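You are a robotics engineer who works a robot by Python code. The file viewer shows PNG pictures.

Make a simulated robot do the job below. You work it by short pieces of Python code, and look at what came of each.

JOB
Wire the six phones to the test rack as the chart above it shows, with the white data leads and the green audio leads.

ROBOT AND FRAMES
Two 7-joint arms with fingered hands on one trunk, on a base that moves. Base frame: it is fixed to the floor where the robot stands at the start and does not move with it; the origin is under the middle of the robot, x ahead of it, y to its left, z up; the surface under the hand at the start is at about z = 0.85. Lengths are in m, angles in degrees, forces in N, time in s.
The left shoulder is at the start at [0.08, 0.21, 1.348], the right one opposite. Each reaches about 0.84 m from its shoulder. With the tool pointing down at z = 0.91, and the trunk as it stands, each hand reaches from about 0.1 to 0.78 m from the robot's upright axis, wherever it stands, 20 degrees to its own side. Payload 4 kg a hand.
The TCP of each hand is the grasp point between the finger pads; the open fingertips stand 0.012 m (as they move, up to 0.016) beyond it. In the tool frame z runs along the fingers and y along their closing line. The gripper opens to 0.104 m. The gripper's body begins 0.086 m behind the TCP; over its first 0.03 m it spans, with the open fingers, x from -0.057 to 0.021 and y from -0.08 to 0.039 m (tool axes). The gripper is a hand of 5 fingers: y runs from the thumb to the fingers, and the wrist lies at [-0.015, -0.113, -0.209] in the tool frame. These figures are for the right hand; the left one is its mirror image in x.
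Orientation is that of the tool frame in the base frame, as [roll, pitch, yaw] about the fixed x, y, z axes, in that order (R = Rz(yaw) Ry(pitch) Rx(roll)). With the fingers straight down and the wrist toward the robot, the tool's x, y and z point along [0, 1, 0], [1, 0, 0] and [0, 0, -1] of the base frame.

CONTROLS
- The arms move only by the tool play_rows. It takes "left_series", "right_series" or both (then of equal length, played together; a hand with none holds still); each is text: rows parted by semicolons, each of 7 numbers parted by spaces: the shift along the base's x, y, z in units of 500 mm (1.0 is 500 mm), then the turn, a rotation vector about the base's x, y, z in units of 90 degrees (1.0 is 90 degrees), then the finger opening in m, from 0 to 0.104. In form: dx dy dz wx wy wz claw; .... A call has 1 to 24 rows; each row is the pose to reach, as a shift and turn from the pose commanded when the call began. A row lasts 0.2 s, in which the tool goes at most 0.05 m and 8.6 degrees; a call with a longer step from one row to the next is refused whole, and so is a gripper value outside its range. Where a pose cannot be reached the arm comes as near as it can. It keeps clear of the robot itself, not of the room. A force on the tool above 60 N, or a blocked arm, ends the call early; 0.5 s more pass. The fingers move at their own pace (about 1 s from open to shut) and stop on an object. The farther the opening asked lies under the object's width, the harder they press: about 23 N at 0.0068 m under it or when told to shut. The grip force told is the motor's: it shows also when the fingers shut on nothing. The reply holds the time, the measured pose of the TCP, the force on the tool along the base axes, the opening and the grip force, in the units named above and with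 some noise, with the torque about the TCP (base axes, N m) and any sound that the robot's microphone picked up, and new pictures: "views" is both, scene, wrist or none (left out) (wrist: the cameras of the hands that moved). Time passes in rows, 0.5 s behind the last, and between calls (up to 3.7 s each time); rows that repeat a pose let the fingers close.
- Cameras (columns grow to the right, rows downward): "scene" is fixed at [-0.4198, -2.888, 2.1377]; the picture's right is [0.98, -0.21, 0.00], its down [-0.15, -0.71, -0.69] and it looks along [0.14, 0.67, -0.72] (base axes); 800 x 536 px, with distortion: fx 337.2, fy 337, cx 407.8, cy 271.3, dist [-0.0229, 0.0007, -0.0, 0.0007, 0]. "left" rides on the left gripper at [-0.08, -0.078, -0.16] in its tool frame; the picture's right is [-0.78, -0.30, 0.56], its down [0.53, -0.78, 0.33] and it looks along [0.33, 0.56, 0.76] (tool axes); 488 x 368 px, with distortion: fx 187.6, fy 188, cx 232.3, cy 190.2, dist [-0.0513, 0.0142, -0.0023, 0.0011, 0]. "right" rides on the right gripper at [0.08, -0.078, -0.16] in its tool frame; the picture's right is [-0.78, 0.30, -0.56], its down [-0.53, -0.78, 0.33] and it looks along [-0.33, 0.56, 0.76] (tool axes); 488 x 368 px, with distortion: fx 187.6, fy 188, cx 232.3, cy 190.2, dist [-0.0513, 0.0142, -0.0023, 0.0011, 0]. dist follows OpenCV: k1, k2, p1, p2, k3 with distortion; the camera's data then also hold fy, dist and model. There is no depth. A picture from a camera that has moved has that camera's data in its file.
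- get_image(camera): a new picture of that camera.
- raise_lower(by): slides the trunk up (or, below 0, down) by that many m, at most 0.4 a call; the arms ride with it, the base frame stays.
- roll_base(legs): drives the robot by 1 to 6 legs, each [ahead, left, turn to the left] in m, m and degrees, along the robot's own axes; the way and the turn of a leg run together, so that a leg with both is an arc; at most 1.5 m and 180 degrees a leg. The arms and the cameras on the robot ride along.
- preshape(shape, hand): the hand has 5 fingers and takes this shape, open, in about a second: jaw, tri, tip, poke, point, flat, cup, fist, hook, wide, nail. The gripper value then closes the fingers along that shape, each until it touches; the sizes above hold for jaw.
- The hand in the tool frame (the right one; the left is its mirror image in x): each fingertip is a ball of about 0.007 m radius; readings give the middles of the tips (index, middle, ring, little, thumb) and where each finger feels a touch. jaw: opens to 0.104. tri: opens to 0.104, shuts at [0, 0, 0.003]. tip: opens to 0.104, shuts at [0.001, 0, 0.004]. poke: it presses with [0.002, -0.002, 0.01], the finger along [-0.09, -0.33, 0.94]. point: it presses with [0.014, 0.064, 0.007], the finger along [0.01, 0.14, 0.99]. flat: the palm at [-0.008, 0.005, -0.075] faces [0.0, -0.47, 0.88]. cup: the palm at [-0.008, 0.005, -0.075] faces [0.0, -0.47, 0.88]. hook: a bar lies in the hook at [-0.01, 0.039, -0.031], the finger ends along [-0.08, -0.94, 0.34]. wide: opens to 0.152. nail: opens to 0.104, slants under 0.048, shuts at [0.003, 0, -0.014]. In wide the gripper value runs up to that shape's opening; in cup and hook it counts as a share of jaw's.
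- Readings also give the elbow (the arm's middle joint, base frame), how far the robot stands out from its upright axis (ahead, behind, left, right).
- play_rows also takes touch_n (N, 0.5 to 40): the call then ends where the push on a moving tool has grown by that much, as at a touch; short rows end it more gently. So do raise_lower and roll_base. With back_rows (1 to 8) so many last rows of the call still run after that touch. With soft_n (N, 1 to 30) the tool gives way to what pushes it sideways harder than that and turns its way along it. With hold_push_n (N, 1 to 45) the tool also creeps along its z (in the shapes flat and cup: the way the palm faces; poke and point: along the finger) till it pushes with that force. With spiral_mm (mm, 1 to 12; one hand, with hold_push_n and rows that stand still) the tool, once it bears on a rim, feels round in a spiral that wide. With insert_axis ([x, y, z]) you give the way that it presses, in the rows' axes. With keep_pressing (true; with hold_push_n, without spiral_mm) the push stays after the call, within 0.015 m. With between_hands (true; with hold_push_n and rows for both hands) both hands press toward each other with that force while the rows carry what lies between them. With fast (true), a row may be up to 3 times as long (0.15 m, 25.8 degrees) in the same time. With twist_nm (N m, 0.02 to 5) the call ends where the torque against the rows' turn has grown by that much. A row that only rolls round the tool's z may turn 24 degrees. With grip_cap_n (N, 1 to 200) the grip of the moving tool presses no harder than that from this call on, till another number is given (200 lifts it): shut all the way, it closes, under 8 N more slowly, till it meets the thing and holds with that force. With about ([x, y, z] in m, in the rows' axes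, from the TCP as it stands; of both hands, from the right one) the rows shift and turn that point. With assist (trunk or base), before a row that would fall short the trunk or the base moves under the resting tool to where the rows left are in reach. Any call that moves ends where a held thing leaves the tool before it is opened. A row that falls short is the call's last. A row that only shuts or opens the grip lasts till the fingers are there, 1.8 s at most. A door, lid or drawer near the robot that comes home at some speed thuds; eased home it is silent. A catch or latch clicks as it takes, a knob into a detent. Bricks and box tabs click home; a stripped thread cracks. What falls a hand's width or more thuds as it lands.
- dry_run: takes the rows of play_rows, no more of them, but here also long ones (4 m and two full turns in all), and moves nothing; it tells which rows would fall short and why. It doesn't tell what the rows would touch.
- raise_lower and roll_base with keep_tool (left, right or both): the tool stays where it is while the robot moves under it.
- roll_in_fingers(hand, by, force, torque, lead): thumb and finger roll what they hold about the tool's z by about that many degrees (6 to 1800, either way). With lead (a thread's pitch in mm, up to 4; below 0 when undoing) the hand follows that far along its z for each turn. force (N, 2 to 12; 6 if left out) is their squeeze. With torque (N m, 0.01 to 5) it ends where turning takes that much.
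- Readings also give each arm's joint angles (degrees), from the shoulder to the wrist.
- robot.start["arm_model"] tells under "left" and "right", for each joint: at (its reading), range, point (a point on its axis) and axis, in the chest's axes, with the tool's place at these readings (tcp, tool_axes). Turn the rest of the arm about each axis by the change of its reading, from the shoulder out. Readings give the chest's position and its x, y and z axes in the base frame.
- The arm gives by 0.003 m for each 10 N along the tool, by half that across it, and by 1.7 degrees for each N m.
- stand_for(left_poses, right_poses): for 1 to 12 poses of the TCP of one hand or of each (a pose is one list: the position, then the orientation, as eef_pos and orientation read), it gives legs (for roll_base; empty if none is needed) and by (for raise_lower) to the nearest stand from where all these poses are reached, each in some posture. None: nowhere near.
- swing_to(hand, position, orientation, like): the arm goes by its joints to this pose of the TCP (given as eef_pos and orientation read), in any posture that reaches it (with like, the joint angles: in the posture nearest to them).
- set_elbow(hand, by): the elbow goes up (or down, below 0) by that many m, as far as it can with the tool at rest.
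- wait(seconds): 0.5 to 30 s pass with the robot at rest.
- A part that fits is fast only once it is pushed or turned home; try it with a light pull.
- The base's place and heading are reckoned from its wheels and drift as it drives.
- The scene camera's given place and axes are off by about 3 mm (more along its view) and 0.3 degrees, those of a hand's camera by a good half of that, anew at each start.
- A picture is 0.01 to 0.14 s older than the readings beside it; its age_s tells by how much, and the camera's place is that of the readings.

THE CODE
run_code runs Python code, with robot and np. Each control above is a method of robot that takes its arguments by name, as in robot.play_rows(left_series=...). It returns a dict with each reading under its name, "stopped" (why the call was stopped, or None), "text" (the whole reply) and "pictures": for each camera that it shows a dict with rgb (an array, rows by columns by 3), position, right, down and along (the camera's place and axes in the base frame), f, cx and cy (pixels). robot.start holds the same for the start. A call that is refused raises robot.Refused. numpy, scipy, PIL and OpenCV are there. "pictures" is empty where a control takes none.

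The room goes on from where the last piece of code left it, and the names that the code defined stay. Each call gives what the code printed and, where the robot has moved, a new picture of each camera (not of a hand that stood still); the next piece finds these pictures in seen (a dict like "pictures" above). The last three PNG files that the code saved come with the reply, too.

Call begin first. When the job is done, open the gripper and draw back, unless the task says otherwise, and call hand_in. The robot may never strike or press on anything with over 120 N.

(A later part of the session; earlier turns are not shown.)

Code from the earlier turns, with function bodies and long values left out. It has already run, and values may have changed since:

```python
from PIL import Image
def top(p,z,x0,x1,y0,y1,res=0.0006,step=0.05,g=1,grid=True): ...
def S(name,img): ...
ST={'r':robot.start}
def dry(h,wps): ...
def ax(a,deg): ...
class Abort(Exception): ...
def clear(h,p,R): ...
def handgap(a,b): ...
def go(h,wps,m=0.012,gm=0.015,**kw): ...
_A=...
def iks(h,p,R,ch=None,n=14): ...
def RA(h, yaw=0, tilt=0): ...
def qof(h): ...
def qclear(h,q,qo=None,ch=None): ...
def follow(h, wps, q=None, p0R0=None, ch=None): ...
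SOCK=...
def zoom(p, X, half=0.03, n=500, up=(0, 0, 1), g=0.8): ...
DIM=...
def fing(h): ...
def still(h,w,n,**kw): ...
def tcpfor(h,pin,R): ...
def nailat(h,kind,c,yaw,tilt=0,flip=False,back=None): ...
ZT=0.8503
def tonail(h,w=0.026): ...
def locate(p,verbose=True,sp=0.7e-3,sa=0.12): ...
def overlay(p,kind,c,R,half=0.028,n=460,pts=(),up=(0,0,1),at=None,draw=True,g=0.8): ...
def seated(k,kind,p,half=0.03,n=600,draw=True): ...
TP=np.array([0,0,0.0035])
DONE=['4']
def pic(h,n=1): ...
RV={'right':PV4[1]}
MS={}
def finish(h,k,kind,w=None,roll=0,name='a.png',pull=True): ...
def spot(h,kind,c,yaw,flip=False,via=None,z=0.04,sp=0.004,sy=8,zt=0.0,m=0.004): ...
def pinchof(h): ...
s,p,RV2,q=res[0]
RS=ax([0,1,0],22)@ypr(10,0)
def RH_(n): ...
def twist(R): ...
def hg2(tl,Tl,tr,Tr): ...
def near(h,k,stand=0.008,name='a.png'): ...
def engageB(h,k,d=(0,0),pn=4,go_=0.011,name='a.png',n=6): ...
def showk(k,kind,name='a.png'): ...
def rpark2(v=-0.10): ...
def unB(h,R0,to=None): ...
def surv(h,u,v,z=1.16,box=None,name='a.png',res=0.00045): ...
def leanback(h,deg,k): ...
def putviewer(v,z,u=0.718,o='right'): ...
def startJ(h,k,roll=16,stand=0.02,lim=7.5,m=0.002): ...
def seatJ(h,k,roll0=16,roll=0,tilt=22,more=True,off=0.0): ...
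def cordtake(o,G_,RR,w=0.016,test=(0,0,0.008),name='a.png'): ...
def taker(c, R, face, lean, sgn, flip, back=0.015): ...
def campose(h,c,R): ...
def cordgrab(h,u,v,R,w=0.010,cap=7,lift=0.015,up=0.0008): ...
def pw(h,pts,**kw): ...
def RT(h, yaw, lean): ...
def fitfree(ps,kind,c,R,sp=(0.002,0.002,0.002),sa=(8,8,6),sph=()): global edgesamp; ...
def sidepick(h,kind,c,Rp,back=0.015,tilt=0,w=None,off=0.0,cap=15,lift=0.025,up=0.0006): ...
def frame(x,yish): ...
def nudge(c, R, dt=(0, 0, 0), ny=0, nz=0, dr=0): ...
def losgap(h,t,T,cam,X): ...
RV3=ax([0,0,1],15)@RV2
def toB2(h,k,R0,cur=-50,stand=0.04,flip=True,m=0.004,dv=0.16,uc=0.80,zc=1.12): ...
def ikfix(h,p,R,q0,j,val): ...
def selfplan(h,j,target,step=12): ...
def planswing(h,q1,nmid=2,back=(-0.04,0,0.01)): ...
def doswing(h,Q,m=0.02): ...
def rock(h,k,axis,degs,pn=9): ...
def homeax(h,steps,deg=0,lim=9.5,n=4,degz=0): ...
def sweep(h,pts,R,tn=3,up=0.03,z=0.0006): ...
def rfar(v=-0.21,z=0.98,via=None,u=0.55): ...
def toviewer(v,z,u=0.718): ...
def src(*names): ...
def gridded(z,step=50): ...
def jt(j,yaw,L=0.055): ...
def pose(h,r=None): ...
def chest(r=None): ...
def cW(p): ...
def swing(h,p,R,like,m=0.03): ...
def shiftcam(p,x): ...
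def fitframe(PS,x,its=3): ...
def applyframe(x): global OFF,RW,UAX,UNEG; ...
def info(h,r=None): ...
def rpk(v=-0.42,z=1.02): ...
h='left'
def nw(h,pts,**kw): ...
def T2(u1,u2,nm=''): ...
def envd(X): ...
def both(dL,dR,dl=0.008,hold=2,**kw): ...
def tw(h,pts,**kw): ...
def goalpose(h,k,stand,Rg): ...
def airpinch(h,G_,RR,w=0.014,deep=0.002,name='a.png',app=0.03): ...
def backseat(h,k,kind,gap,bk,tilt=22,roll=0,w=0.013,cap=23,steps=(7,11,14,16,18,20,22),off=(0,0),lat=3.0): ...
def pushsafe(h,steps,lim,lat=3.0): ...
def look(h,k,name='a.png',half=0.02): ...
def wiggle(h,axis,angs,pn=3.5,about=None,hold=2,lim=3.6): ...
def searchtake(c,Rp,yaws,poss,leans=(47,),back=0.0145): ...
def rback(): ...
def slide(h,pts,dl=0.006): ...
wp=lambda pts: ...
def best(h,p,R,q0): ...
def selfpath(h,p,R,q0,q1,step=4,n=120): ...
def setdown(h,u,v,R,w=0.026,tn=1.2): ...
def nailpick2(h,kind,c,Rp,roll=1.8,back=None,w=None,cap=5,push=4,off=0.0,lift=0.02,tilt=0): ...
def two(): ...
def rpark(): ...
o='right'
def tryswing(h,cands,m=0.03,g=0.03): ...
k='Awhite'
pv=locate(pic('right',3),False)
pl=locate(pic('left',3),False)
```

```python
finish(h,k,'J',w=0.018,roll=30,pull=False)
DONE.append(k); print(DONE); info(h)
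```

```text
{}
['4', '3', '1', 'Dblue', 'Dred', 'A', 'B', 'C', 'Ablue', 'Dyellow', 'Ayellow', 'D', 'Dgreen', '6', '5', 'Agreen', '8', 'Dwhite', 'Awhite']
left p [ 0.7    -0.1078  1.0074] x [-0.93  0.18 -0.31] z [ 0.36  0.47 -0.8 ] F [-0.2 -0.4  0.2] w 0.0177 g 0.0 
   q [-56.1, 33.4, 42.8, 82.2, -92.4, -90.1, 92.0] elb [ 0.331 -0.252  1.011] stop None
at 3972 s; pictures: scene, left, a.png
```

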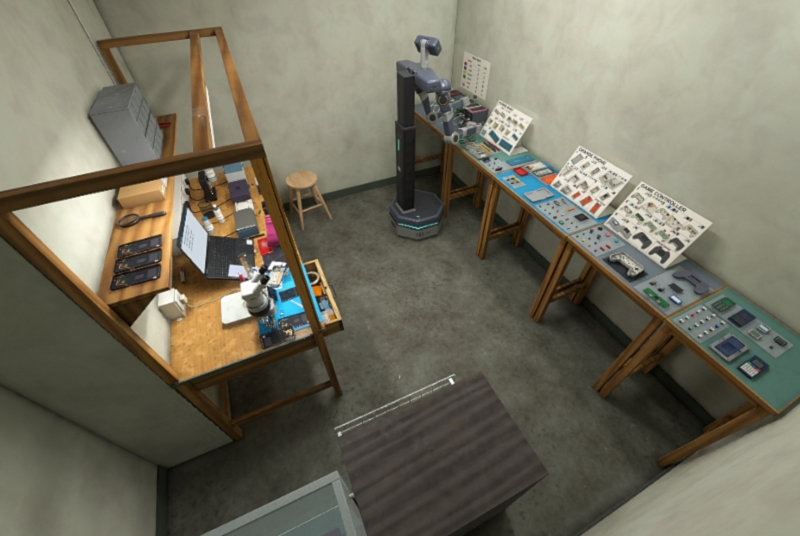

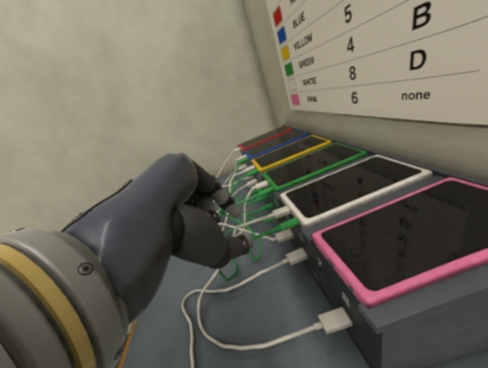

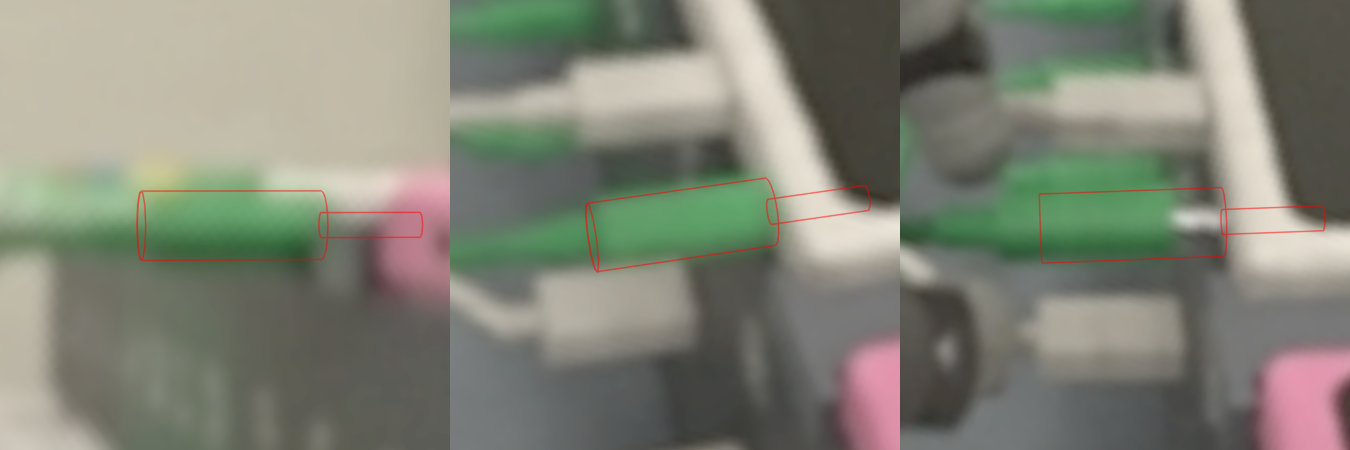

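```python
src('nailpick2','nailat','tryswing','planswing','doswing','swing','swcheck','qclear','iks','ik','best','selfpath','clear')
print(chest(), RS, RV['right'], RV2, RV3)
```

```text
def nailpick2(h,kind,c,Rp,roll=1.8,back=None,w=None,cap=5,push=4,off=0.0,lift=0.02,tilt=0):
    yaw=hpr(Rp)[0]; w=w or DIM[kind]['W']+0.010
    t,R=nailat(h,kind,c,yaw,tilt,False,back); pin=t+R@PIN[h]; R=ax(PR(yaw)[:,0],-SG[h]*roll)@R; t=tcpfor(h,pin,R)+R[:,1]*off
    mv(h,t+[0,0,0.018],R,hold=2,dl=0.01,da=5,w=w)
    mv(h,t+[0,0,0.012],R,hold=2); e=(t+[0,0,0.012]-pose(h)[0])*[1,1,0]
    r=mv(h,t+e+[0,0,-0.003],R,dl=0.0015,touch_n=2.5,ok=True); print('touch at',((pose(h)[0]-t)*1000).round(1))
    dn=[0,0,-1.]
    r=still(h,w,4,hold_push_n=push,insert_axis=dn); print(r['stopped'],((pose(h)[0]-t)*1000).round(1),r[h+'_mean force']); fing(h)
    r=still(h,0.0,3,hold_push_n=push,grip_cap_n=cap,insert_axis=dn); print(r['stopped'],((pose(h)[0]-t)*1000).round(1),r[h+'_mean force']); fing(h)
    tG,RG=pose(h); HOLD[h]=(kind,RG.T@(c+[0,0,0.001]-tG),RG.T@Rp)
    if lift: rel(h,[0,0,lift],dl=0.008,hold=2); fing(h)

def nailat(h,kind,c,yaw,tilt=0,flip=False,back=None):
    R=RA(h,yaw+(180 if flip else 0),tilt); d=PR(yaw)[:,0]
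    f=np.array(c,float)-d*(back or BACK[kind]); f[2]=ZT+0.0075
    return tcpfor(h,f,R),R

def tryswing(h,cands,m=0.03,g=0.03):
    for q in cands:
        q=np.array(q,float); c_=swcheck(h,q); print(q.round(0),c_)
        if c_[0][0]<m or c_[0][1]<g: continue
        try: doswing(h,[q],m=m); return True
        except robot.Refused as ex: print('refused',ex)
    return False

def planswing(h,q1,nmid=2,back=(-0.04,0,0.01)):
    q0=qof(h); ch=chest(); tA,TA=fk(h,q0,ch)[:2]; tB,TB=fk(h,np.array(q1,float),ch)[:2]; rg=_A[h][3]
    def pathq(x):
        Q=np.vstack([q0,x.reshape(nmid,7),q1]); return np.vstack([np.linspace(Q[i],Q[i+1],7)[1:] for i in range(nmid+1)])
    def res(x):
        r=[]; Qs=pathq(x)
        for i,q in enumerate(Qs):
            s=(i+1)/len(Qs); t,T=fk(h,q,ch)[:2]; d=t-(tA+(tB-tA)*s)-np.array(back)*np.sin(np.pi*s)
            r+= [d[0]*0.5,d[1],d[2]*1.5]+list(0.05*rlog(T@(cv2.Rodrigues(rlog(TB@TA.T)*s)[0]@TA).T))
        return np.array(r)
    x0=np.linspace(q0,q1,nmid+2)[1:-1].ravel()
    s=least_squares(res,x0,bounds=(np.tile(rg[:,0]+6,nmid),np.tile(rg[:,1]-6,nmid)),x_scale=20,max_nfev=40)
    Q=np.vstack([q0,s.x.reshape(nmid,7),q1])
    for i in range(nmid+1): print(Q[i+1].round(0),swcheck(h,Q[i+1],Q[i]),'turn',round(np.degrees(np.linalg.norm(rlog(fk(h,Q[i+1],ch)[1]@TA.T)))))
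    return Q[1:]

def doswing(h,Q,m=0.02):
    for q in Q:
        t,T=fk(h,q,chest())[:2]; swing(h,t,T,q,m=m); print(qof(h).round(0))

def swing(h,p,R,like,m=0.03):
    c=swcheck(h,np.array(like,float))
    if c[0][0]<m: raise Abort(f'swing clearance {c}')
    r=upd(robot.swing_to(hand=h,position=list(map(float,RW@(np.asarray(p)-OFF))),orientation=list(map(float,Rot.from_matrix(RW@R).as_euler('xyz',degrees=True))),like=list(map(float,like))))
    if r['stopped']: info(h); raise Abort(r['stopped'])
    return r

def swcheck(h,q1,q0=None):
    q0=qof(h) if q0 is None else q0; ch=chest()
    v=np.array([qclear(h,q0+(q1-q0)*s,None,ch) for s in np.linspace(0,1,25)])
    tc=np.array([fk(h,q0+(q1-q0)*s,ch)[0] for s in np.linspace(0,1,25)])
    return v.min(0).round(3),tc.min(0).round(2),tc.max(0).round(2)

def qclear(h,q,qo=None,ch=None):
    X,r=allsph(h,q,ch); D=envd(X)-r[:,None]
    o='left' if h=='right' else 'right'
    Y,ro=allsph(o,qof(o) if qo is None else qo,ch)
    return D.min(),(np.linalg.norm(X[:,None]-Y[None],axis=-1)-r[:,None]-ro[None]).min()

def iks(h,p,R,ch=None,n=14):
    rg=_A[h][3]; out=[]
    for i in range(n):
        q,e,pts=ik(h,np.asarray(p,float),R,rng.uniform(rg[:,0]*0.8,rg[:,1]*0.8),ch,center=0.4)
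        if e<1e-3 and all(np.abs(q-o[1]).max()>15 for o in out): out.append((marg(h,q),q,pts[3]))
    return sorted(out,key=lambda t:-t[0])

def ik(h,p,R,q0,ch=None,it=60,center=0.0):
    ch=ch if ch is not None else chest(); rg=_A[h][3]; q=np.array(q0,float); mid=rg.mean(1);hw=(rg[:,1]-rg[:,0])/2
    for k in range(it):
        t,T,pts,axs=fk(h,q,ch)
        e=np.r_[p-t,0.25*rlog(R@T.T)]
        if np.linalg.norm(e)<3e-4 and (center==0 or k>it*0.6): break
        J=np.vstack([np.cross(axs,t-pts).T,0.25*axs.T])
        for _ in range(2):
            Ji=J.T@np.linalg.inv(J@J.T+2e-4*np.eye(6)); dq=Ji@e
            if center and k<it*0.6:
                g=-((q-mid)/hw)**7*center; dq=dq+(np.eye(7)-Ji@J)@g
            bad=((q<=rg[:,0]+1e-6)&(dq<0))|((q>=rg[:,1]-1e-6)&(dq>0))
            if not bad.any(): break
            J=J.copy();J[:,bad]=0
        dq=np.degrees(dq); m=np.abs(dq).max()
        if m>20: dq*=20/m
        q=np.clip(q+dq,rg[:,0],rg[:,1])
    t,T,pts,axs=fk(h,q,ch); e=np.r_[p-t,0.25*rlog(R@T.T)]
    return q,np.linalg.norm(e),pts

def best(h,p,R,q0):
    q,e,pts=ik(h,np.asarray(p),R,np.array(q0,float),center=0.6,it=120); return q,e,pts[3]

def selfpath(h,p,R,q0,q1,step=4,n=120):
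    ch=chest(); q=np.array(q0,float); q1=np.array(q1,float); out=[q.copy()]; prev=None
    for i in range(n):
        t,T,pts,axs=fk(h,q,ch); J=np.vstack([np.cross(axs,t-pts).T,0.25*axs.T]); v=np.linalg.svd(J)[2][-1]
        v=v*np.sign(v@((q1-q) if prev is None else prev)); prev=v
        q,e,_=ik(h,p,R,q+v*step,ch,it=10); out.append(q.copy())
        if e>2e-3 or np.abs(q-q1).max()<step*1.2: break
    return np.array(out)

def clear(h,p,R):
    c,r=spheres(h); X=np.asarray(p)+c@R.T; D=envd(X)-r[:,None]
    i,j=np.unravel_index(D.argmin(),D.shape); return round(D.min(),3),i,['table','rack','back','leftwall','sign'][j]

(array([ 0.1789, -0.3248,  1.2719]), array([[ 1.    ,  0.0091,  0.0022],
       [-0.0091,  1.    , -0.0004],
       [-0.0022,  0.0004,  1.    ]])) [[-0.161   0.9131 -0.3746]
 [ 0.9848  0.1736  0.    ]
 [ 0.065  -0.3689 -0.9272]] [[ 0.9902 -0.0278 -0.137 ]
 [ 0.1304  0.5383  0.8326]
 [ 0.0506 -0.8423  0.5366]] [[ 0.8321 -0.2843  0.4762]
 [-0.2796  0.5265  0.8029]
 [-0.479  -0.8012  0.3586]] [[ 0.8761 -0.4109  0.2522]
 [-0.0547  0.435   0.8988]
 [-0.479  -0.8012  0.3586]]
at 3972 s; pictures: none, as the robot has not moved
```

```python
try:
    go(h,[([0.66,-0.05,1.03],RA(h,-10,10))],m=0.003,gm=0.0,chunk=8); info(h); print(qclear(h,qof(h)))
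    p0,T0=pose('right')
    go('right',[(p0+[-0.03,-0.08,0.04],T0),([0.56,-0.50,1.06],RA('right',100,40))],m=0.003,gm=0.005,chunk=8); info('right'); print(qclear(h,qof(h)))
    a=pic('right',2); b=pic('left',2)
    S('a.png',np.hstack([top(x,ZT+0.005,0.44,0.78,-0.34,0.06,0.0006,0.02,g=0.8,grid=False) for x in (a,b)]))
except Abort as e: print('ABORT',e)
```

```text
left p [ 0.6601 -0.0519  1.03  ] x [-0.97  0.17 -0.18] z [ 0.18 -0.04 -0.98] F [ 0.   0.1 -0.5] w 0.0177 g 0.1 
   q [-46.2, 44.9, 54.4, 104.9, -67.3, -93.8, 47.8] elb [ 0.384 -0.276  1.052] stop None
(np.float64(0.11005018260052021), np.float64(0.1168165455081468))
right p [ 0.559  -0.4974  1.0605] x [-0.13  0.75  0.65] z [-0.12  0.64 -0.76] F [-0.7 -0.3 -0.4] w 0.0 g 8.8 
   q [64.8, 20.8, -40.3, 121.3, 65.5, -101.2, 15.1] elb [ 0.281 -0.623  0.981] stop None
(np.float64(0.11137410125064762), np.float64(0.2063001619245965))
at 3979 s; pictures: scene, right, left, a.png
```

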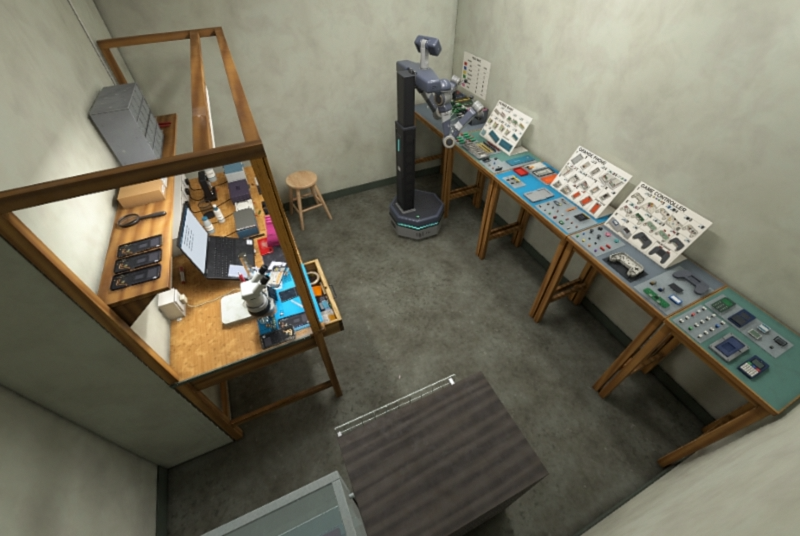

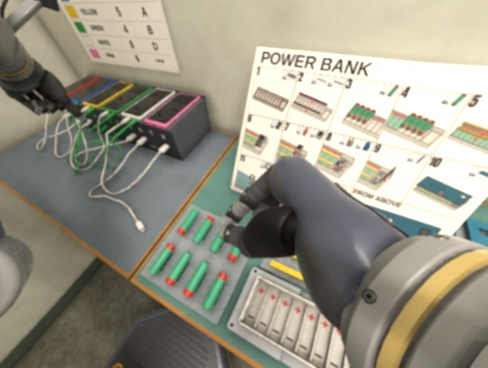

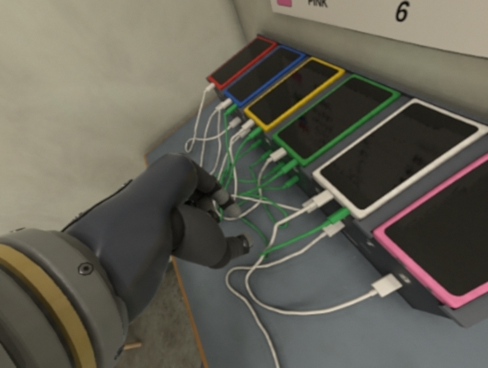

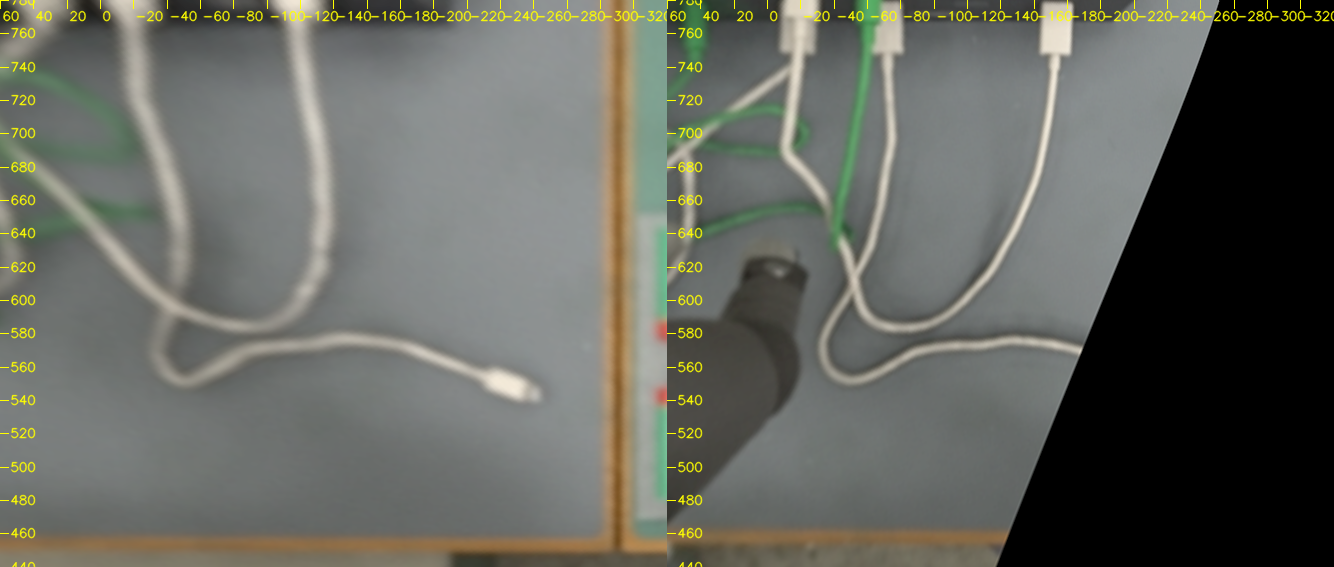

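```python
c0=np.array([0.547,-0.250,ZT+0.0035])
t,R=nailat(h,'C',c0,-110,back=0.014)
ch=chest()
for dz in (0,0.06,0.12):
    print('dz',dz)
    for m_,q,el in iks(h,t,R,(ch[0]+[0,0,dz],ch[1]),n=20)[:5]:
        print(round(m_,1),q.round(0),el.round(2),np.round(qclear(h,q,None,(ch[0]+[0,0,dz],ch[1])),3))
print(_A[h][3])
print(follow(h,[(t+[0,0,0.1],R),(t,R)]))
print(dry(h,[(t+[0,0,0.1],R),(t,R)]))
```

```text
dz 0
34.3 [ 55. -27. -52. 113.  -3. -63. -31.] [ 0.16 -0.23  1.01] [-0.019  0.201]
34.3 [-34. -13.  14. 113.   2. -63.   2.] [ 0.18 -0.07  0.98] [-0.019  0.201]
34.3 [-52. -15.  28. 113.   3. -63.   7.] [ 0.19 -0.05  0.98] [-0.019  0.201]
22.7 [  69.   44. -124.  113.    7.  -59.   51.] [0.32 0.09 1.06] [-0.019  0.201]
17.2 [-86.  63. 130. 113.  -8. -58. -82.] [ 0.26 -0.39  1.15] [-0.019  0.06 ]
dz 0.06
44.7 [ 32. -20. -36. 102.   2. -51. -21.] [ 0.15 -0.17  1.05] [-0.019  0.219]
44.7 [ 15. -16. -24. 102.   2. -51. -14.] [ 0.16 -0.13  1.05] [-0.019  0.219]
44.7 [-23. -14.   4. 102.   1. -51.  -0.] [ 0.17 -0.08  1.04] [-0.019  0.219]
44.7 [-47. -16.  22. 102.   1. -51.   8.] [ 0.18 -0.05  1.05] [-0.019  0.219]
43.2 [-64. -19.  34. 102.   1. -50.  15.] [ 0.2  -0.02  1.05] [-0.019  0.219]
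dz 0.12
50.1 [ 19. -16. -26.  90.   4. -40. -17.] [ 0.16 -0.14  1.11] [-0.019  0.248]
46.4 [-61. -17.  30.  90.  -1. -39.  15.] [ 0.2  -0.03  1.11] [-0.019  0.248]
45.3 [ 42. -21. -40.  90.   5. -41. -31.] [ 0.16 -0.19  1.11] [-0.019  0.248]
14.4 [  69.   36. -133.   90.   -6.  -41.   60.] [0.31 0.06 1.16] [-0.019  0.248]
[[-107.  107.]
 [ -66.  124.]
 [-147.  147.]
 [   2.  147.]
 [-164.  164.]
 [-115.  115.]
 [-172.  172.]]
(array([-80.8932, -22.107 ,  47.6194, 112.6762,   4.1705, -61.9075,  20.3863]), np.float64(20.106242367053426))
every row is in reach
left fingertips at the last pose, as now bent (base frame): [[0.609, -0.116, 0.838], [0.59, -0.105, 0.889], [0.589, -0.089, 0.897], [0.59, -0.077, 0.904], [0.576, -0.112, 0.839]]
at 3979 s; pictures: scene
```

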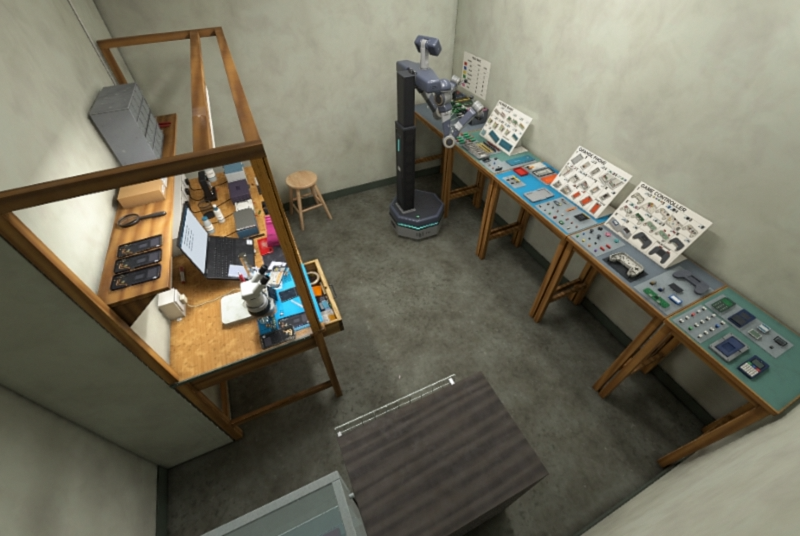

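```python
try:
    go(h,[([0.60,-0.10,1.05],RA(h,-35,5))],m=0.003,gm=0.01,chunk=8); info(h)
    tonail(h,0.022)
    go(h,[([0.57,-0.18,1.01],RA(h,-75,0))],m=0.003,gm=0.01,chunk=8); info(h)
    p,c,Rp=spot(h,'C',c0,-110,sp=0.008,sy=10); info(h); print(qclear(h,qof(h)))
    S('a.png',np.hstack([overlay(p,'C',c,Rp,0.03,500,draw=d,g=0.8) for d in (False,True)]))
except Abort as e: print('ABORT',e)
```

```text
left p [ 0.6008 -0.1004  1.0492] x [-0.82  0.57 -0.09] z [ 0.07 -0.05 -1.  ] F [-0.2 -0.5 -0.2] w 0.0177 g 0.1 
   q [-57.3, 38.3, 53.2, 122.0, -60.0, -101.3, 23.4] elb [ 0.338 -0.273  1.028] stop None
left p [ 0.5696 -0.1798  1.0096] x [-0.26  0.97 -0.  ] z [ 0. -0. -1.] F [-0.3  0.6 -0.8] w 0.0214 g 0.1 
   q [-72.9, 19.7, 57.0, 129.8, -33.4, -101.6, 9.6] elb [ 0.267 -0.207  0.984] stop None
C front [ 546.9 -256.3  853.9] ypr [-110.     0.9   -1. ] n [51] rms [0.06] sd [0.4 0.3 0.6 1.4 1.4 1. ] 
left p [ 0.5591 -0.2156  0.8841] x [0.34 0.94 0.  ] z [ 0.  0. -1.] F [-0.8  0.8 -0.1] w 0.0214 g 0.2 
   q [-79.7, -20.7, 53.7, 118.9, 8.6, -69.3, 13.6] elb [0.224 0.    0.995] stop None
(np.float64(0.040024818743775066), np.float64(0.21196805759745077))
at 3990 s; pictures: scene, left, a.png
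```

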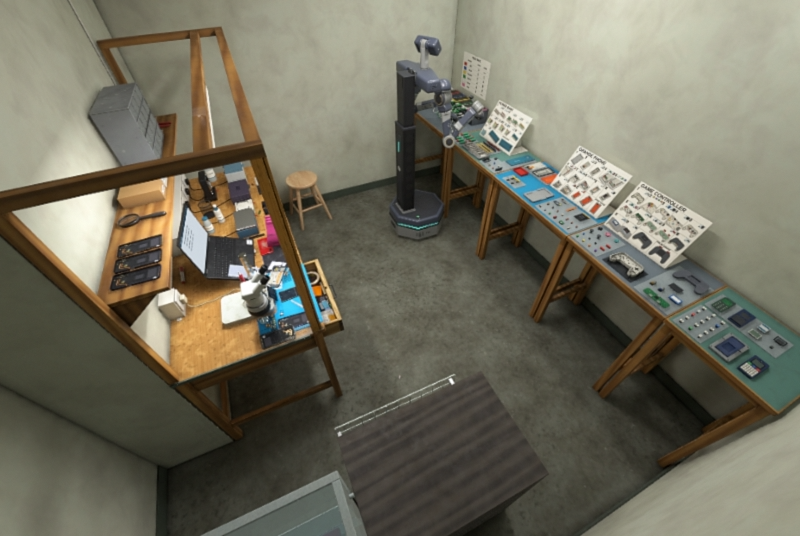

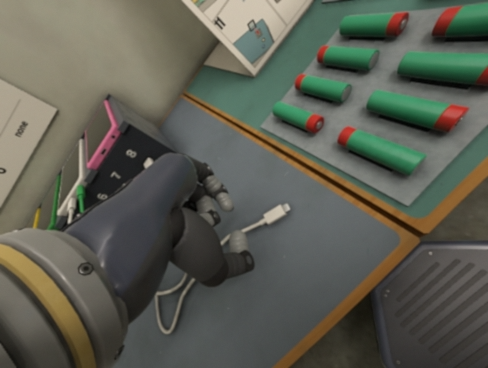

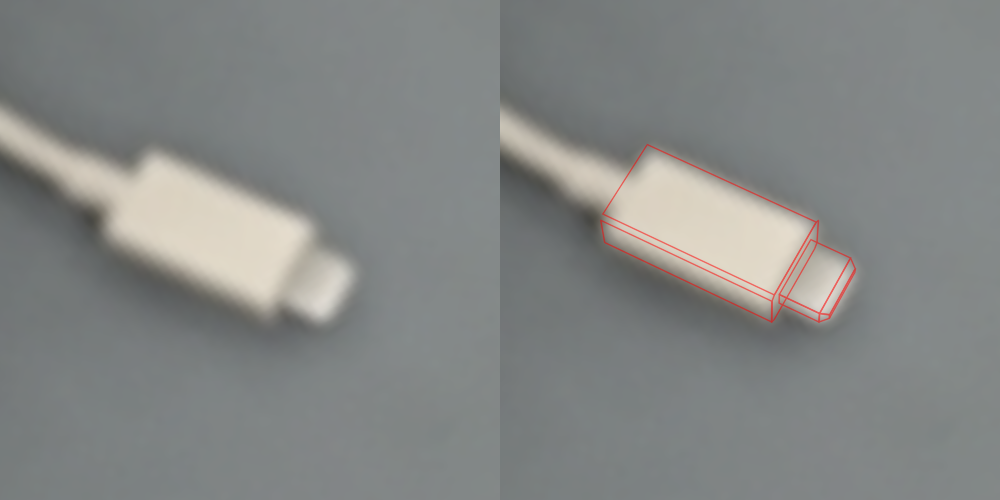

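```python
try:
    nailpick2(h,'C',c,Rp,back=0.014,roll=1.5,push=4.5,cap=5,lift=0.03)
    still(h,0.0,2,grip_cap_n=6); fing(h); info(h)
    a=pic(h,2); b=pic('right',2)
    S('a.png',np.hstack([zoom(x,pinchof(h),0.05,500)['rgb'] for x in (a,b)]))
except Abort as e: print('ABORT',e)
```

```text
STOPPED stopped in row 10 (left hand): the force on the tool changed by as much as was asked; the commanded pose now lies on the row's line, as far along as the tool got
touch at [-0.3 -0.6  0.3]
None [-0.3 -0.5 -0.1] [-0.11, 0.18, 3.94]
  w 0.0225 g 0.0 idx [ -3.3  18.1 -15.1] th [ -2.1 -19.2 -15.2] touch [[-0.0062, 0.0141, -0.0072], None, None, None, [0.0, -0.0197, -0.0084]]
None [-0.1 -0.4 -1.4] [-0.01, 0.09, 3.96]
  w 0.0106 g 5.0 idx [ -3.4  10.2 -15.7] th [ -1.8 -14.1 -15.9] touch [[-0.005, 0.0092, -0.0104], None, None, None, [-0.0021, -0.0074, -0.015]]
  w 0.0058 g 5.0 idx [ -2.7   9.  -12.7] th [ -3.1 -11.7 -15.7] touch [[-0.0011, 0.0037, -0.0083], None, None, None, [-0.0033, -0.0069, -0.0126]]
  w 0.0056 g 5.7 idx [ -2.7   9.  -12.7] th [ -2.3 -13.4 -14.5] touch [[-0.0003, 0.005, -0.0079], None, None, None, [-0.003, -0.0076, -0.0136]]
left p [ 0.554  -0.2403  0.8703] x [ 0.34  0.94 -0.  ] z [ 0.02 -0.01 -1.  ] F [0.6 0.3 0.2] w 0.0056 g 5.7 
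   q [-80.0, -20.3, 47.1, 116.9, 2.5, -66.0, 20.0] elb [ 0.225 -0.002  0.992] stop None
at 3999 s; pictures: scene, left, a.png
```

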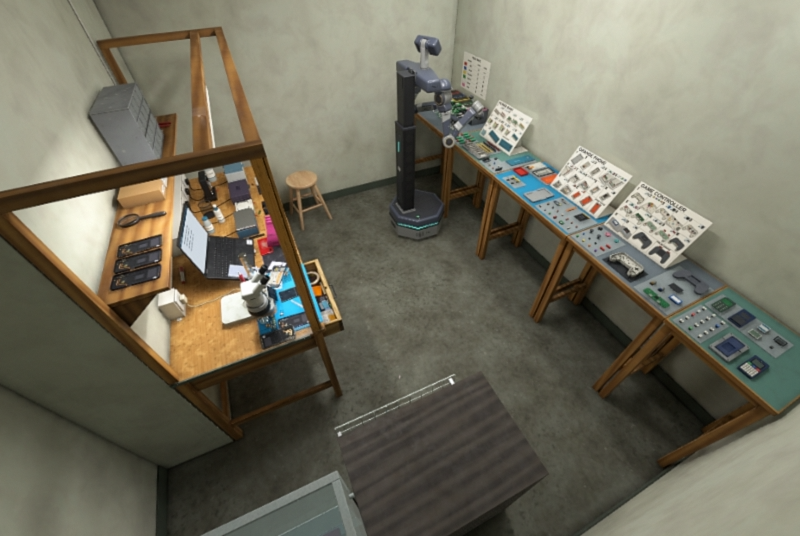

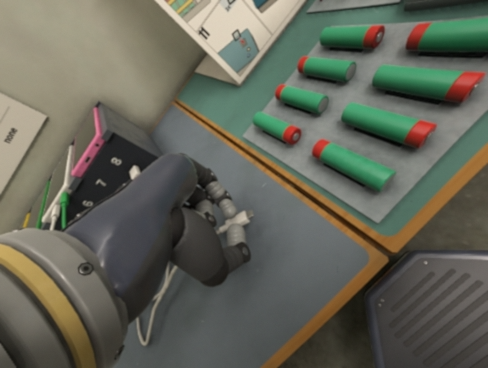

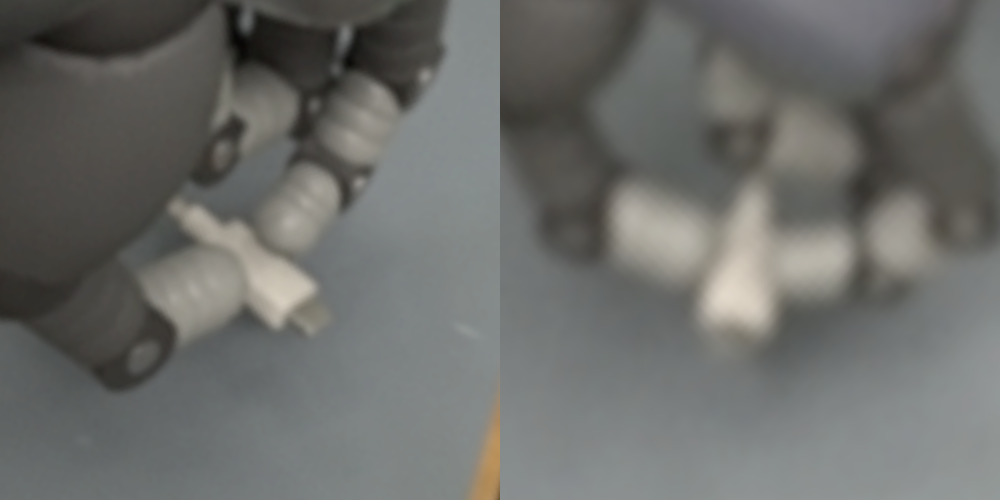

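```python
try:
    wps=[(tcpfor(h,pp,RA(h,y,0)),RA(h,y,0)) for pp,y in (([0.565,-0.215,0.92],-100),([0.59,-0.17,0.96],-65),([0.62,-0.125,0.99],-25),([0.645,-0.09,1.0],10))]
    print(follow(h,wps))
    go(h,wps[:2],m=0.003,gm=0.01,chunk=6,dl=0.012,da=5); fing(h); info(h)
    go(h,wps[2:],m=0.003,gm=0.01,chunk=6,dl=0.012,da=5,hold=2); fing(h); info(h); print(qclear(h,qof(h)))
    a=pic(h,2); b=pic('right',2)
    S('a.png',np.hstack([zoom(a,pinchof(h),0.05,600)['rgb'],zoom(b,pinchof(h)+[-0.02,0,-0.06],0.14,600)['rgb']]))
except Abort as e: print('ABORT',e)
```

```text
(array([ -47.5737,   48.4707,   56.0188,   87.298 ,  -80.4461, -104.6696,   71.4813]), np.float64(10.3303931966406))
  w 0.0055 g 6.2 idx [ -2.7   9.  -12.7] th [ -1.5 -12.4 -15.6] touch [[0.0008, 0.0047, -0.0076], None, None, None, [-0.0022, -0.0077, -0.0128]]
left p [ 0.5888 -0.1675  0.9472] x [-0.42  0.91 -0.01] z [ 0.   -0.01 -1.  ] F [ 0.1 -0.2  0.6] w 0.0055 g 6.2 
   q [-76.1, 7.2, 58.4, 120.4, -29.7, -93.3, 32.1] elb [ 0.245 -0.145  0.976] stop None
  w 0.0055 g 6.7 idx [ -2.7   9.  -12.7] th [ -1.5 -12.4 -15.6] touch [[0.0, 0.0043, -0.0079], None, None, None, [-0.0016, -0.0085, -0.013]]
left p [ 0.6423 -0.0898  0.9856] x [-0.98 -0.17 -0.  ] z [ 0.    0.01 -1.  ] F [-1.   0.   0.7] w 0.0055 g 6.7 
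   q [-49.2, 49.6, 57.8, 87.4, -82.5, -103.8, 71.7] elb [ 0.384 -0.295  1.069] stop None
(np.float64(0.1126432092120891), np.float64(0.17966454067258839))
at 4006 s; pictures: scene, left, a.png
```

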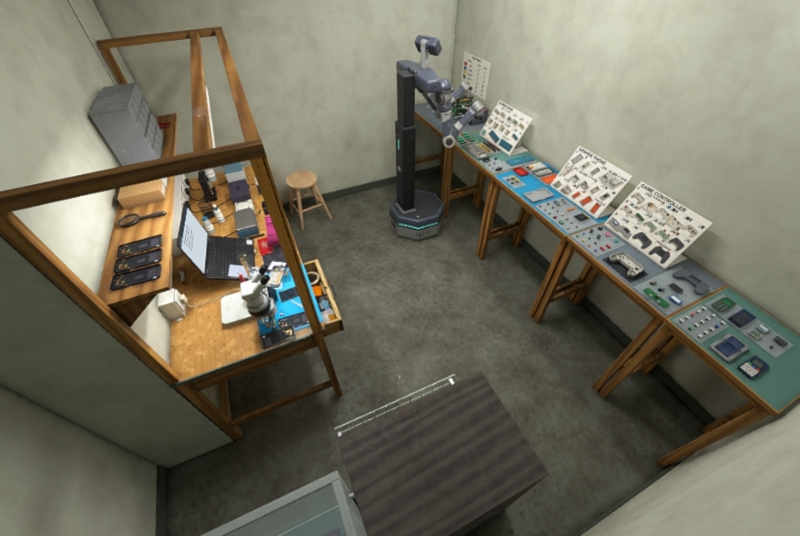

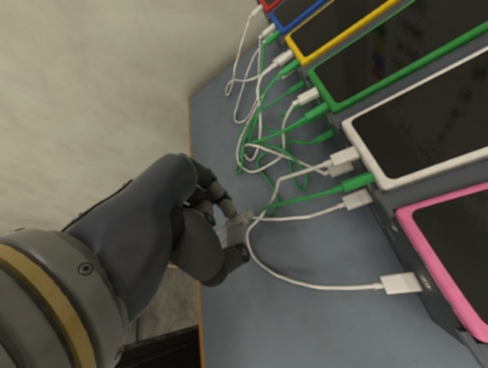

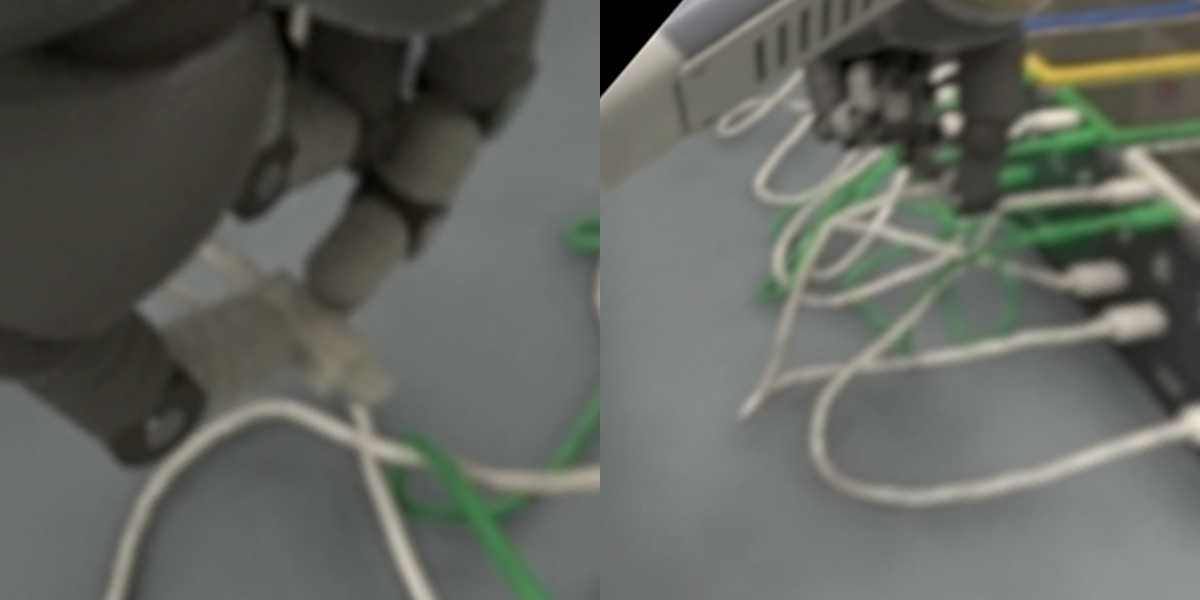

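```python
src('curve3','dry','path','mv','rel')
print(ST['r']['right_shape'])
for yz in (10,20):
  for pt in (-30,-40,-50):
    RR=ax([0,0,1],yz)@ax([0,1,0],pt)@ax([1,0,0],90)@RA('right',0,0)
    for G in ([0.575,-0.10,0.965],):
        tR=np.array(G)-RR@TP
        q,mm=follow('right',[(tR-RR[:,2]*0.12,RR),(tR,RR)])
        print(yz,pt,None if q is None else (q.round(0),round(mm),np.round(qclear('right',q),3)),handgap(pose(h),(tR,RR)),clear('right',tR,RR))
```

```text
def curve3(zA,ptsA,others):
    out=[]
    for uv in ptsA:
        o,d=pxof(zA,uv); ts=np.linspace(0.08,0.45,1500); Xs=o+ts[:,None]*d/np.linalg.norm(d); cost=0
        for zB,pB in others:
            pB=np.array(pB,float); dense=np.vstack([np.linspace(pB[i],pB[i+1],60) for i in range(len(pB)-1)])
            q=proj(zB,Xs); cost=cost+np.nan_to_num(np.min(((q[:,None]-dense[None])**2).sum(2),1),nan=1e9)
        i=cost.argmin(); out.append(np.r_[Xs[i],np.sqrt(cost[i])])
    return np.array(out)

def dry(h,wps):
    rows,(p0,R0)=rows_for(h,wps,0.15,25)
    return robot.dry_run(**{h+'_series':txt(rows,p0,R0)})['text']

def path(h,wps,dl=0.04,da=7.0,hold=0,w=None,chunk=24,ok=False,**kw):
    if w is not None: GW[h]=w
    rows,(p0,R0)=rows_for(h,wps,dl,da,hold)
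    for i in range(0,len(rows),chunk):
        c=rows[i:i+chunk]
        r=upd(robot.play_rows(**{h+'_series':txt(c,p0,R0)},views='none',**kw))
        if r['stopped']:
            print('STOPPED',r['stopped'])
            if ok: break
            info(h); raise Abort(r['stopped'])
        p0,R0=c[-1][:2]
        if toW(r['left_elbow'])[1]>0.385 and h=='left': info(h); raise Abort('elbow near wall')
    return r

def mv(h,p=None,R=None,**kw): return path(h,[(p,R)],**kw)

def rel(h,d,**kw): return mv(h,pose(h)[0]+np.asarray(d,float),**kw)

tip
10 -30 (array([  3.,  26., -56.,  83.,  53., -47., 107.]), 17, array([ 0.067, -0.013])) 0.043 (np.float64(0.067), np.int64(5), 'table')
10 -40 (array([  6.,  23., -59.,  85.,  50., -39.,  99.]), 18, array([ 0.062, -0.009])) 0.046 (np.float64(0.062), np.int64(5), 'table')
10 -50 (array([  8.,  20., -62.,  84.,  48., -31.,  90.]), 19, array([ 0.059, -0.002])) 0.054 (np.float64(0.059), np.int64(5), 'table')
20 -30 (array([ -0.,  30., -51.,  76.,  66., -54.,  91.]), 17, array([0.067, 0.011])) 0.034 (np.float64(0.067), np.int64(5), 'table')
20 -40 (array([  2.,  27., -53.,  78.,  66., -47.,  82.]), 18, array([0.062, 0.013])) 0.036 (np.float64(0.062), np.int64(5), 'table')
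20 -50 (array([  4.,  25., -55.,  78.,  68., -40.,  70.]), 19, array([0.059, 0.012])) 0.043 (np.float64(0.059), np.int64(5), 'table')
at 4006 s; pictures: none, as the robot has not moved
```

```python
try:
    R_=RA(h,15,0); go(h,[(tcpfor(h,[0.665,-0.04,1.01],R_),R_)],m=0.003,gm=0.01,chunk=6,dl=0.012,da=5,hold=2); fing(h); info(h)
    RR=ax([0,0,1],22)@ax([0,1,0],-40)@ax([1,0,0],90)@RA('right',0,0)
    G=np.array([0.595,-0.055,0.975]); tR=G-RR@TP
    for s in (0.13,0.06,0):
        q,mm=follow('right',[(tR-RR[:,2]*0.2,RR),(tR-RR[:,2]*s,RR)]); print(s,q.round(0),round(mm),np.round(qclear('right',q),3))
    go('right',[(tR-RR[:,2]*0.2+[0,0,0.03],RR)],m=0.003,gm=0.01,chunk=8,hold=2,w=0.014); info('right'); print(qclear('right',qof('right')))
    b1=pic('right',2)
    go('right',[(tR-RR[:,2]*0.07,RR)],m=0.003,gm=0.01,chunk=4,hold=2,dl=0.02); info('right'); print(qclear('right',qof('right')))
    b2=pic('right',2)
    z1=zoom(b1,G,0.09,650); z2=zoom(b2,G,0.09,650)
    S('a.png',np.hstack([gridded(z1),gridded(z2)]))
except Abort as e: print('ABORT',e)
```

```text
w 0.0055 g 5.6 idx [ -2.7   9.  -12.7] th [ -1.5 -12.4 -15.6] touch [[-0.0003, 0.004, -0.0075], None, None, None, [-0.0019, -0.0085, -0.0132]]
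left p [ 0.6623 -0.0403  0.9952] x [-0.97 -0.25  0.01] z [-0.01 -0.   -1.  ] F [-0.2  0.1  0.2] w 0.0055 g 5.6 
   q [-38.7, 53.4, 56.7, 82.7, -83.4, -101.7, 69.8] elb [ 0.427 -0.276  1.086] stop None
0.13 [  9.  33. -45.  70.  77. -60.  67.] 19 [0.072 0.092]
0.06 [ -0.  34. -47.  70.  74. -51.  74.] 19 [0.072 0.049]
0 [ -9.  36. -49.  67.  71. -44.  81.] 19 [0.072 0.004]
right p [ 0.6724 -0.2426  1.0042] x [0.71 0.29 0.64] z [-0.38  0.93  0.  ] F [ 0.4  0.7 -0.5] w 0.0139 g 0.0 
   q [15.2, 35.3, -40.8, 71.8, 79.2, -71.1, 65.1] elb [ 0.403 -0.592  1.019] stop None
(np.float64(0.07363086586292446), np.float64(0.09965422183540976))
right p [ 0.6221 -0.1259  0.9759] x [0.71 0.29 0.64] z [-0.38  0.93  0.  ] F [ 0.4 -0.9  0. ] w 0.0139 g 0.2 
   q [0.8, 32.3, -45.0, 71.3, 73.1, -54.4, 72.9] elb [ 0.4   -0.556  1.007] stop None
(np.float64(0.07347724718176742), np.float64(0.058019818361384735))
at 4015 s; pictures: scene, right, left, a.png
```

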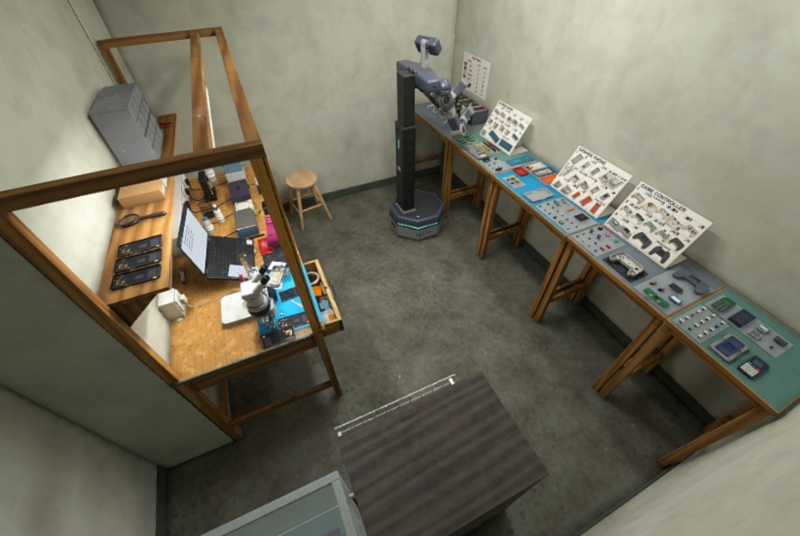

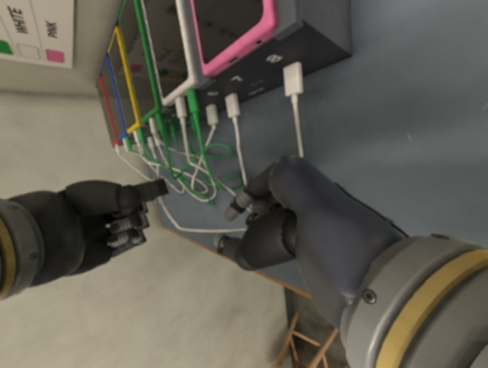

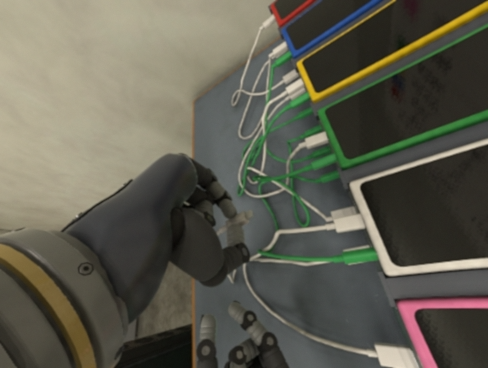

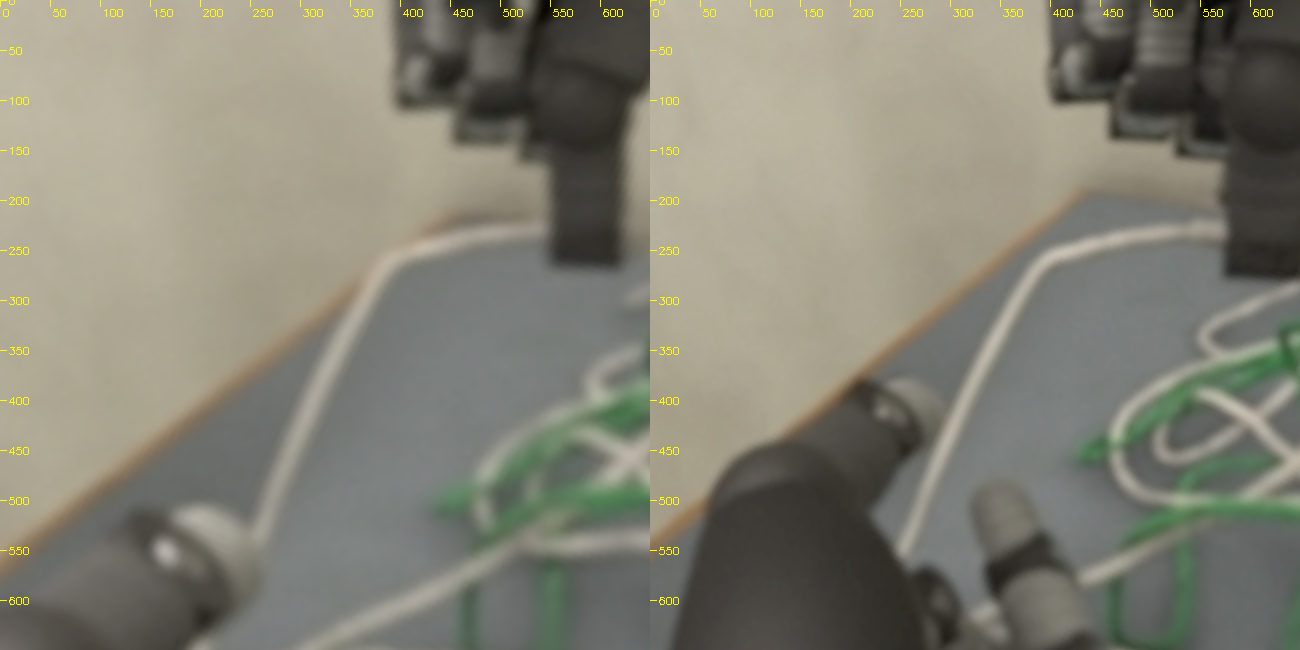

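```python
try:
    p0,T0=pose('right')
    w=(p0+[-0.035,-0.04,0.02],T0); q,mm=follow('right',[w]); print(np.round(qclear('right',q),3))
    go('right',[w],m=0.003,gm=0.01,chunk=4,hold=2,dl=0.02); print(qclear('right',qof('right')))
    b3=pic('right',2)
    z1=zoom(b3,G,0.09,650)
    S('a.png',np.hstack([gridded(z1),gridded(z2)]))
except Abort as e: print('ABORT',e)
```

```text
[0.079 0.047]
(np.float64(0.0787265065814852), np.float64(0.047115730277614905))
at 4016 s; pictures: scene, right, a.png
```

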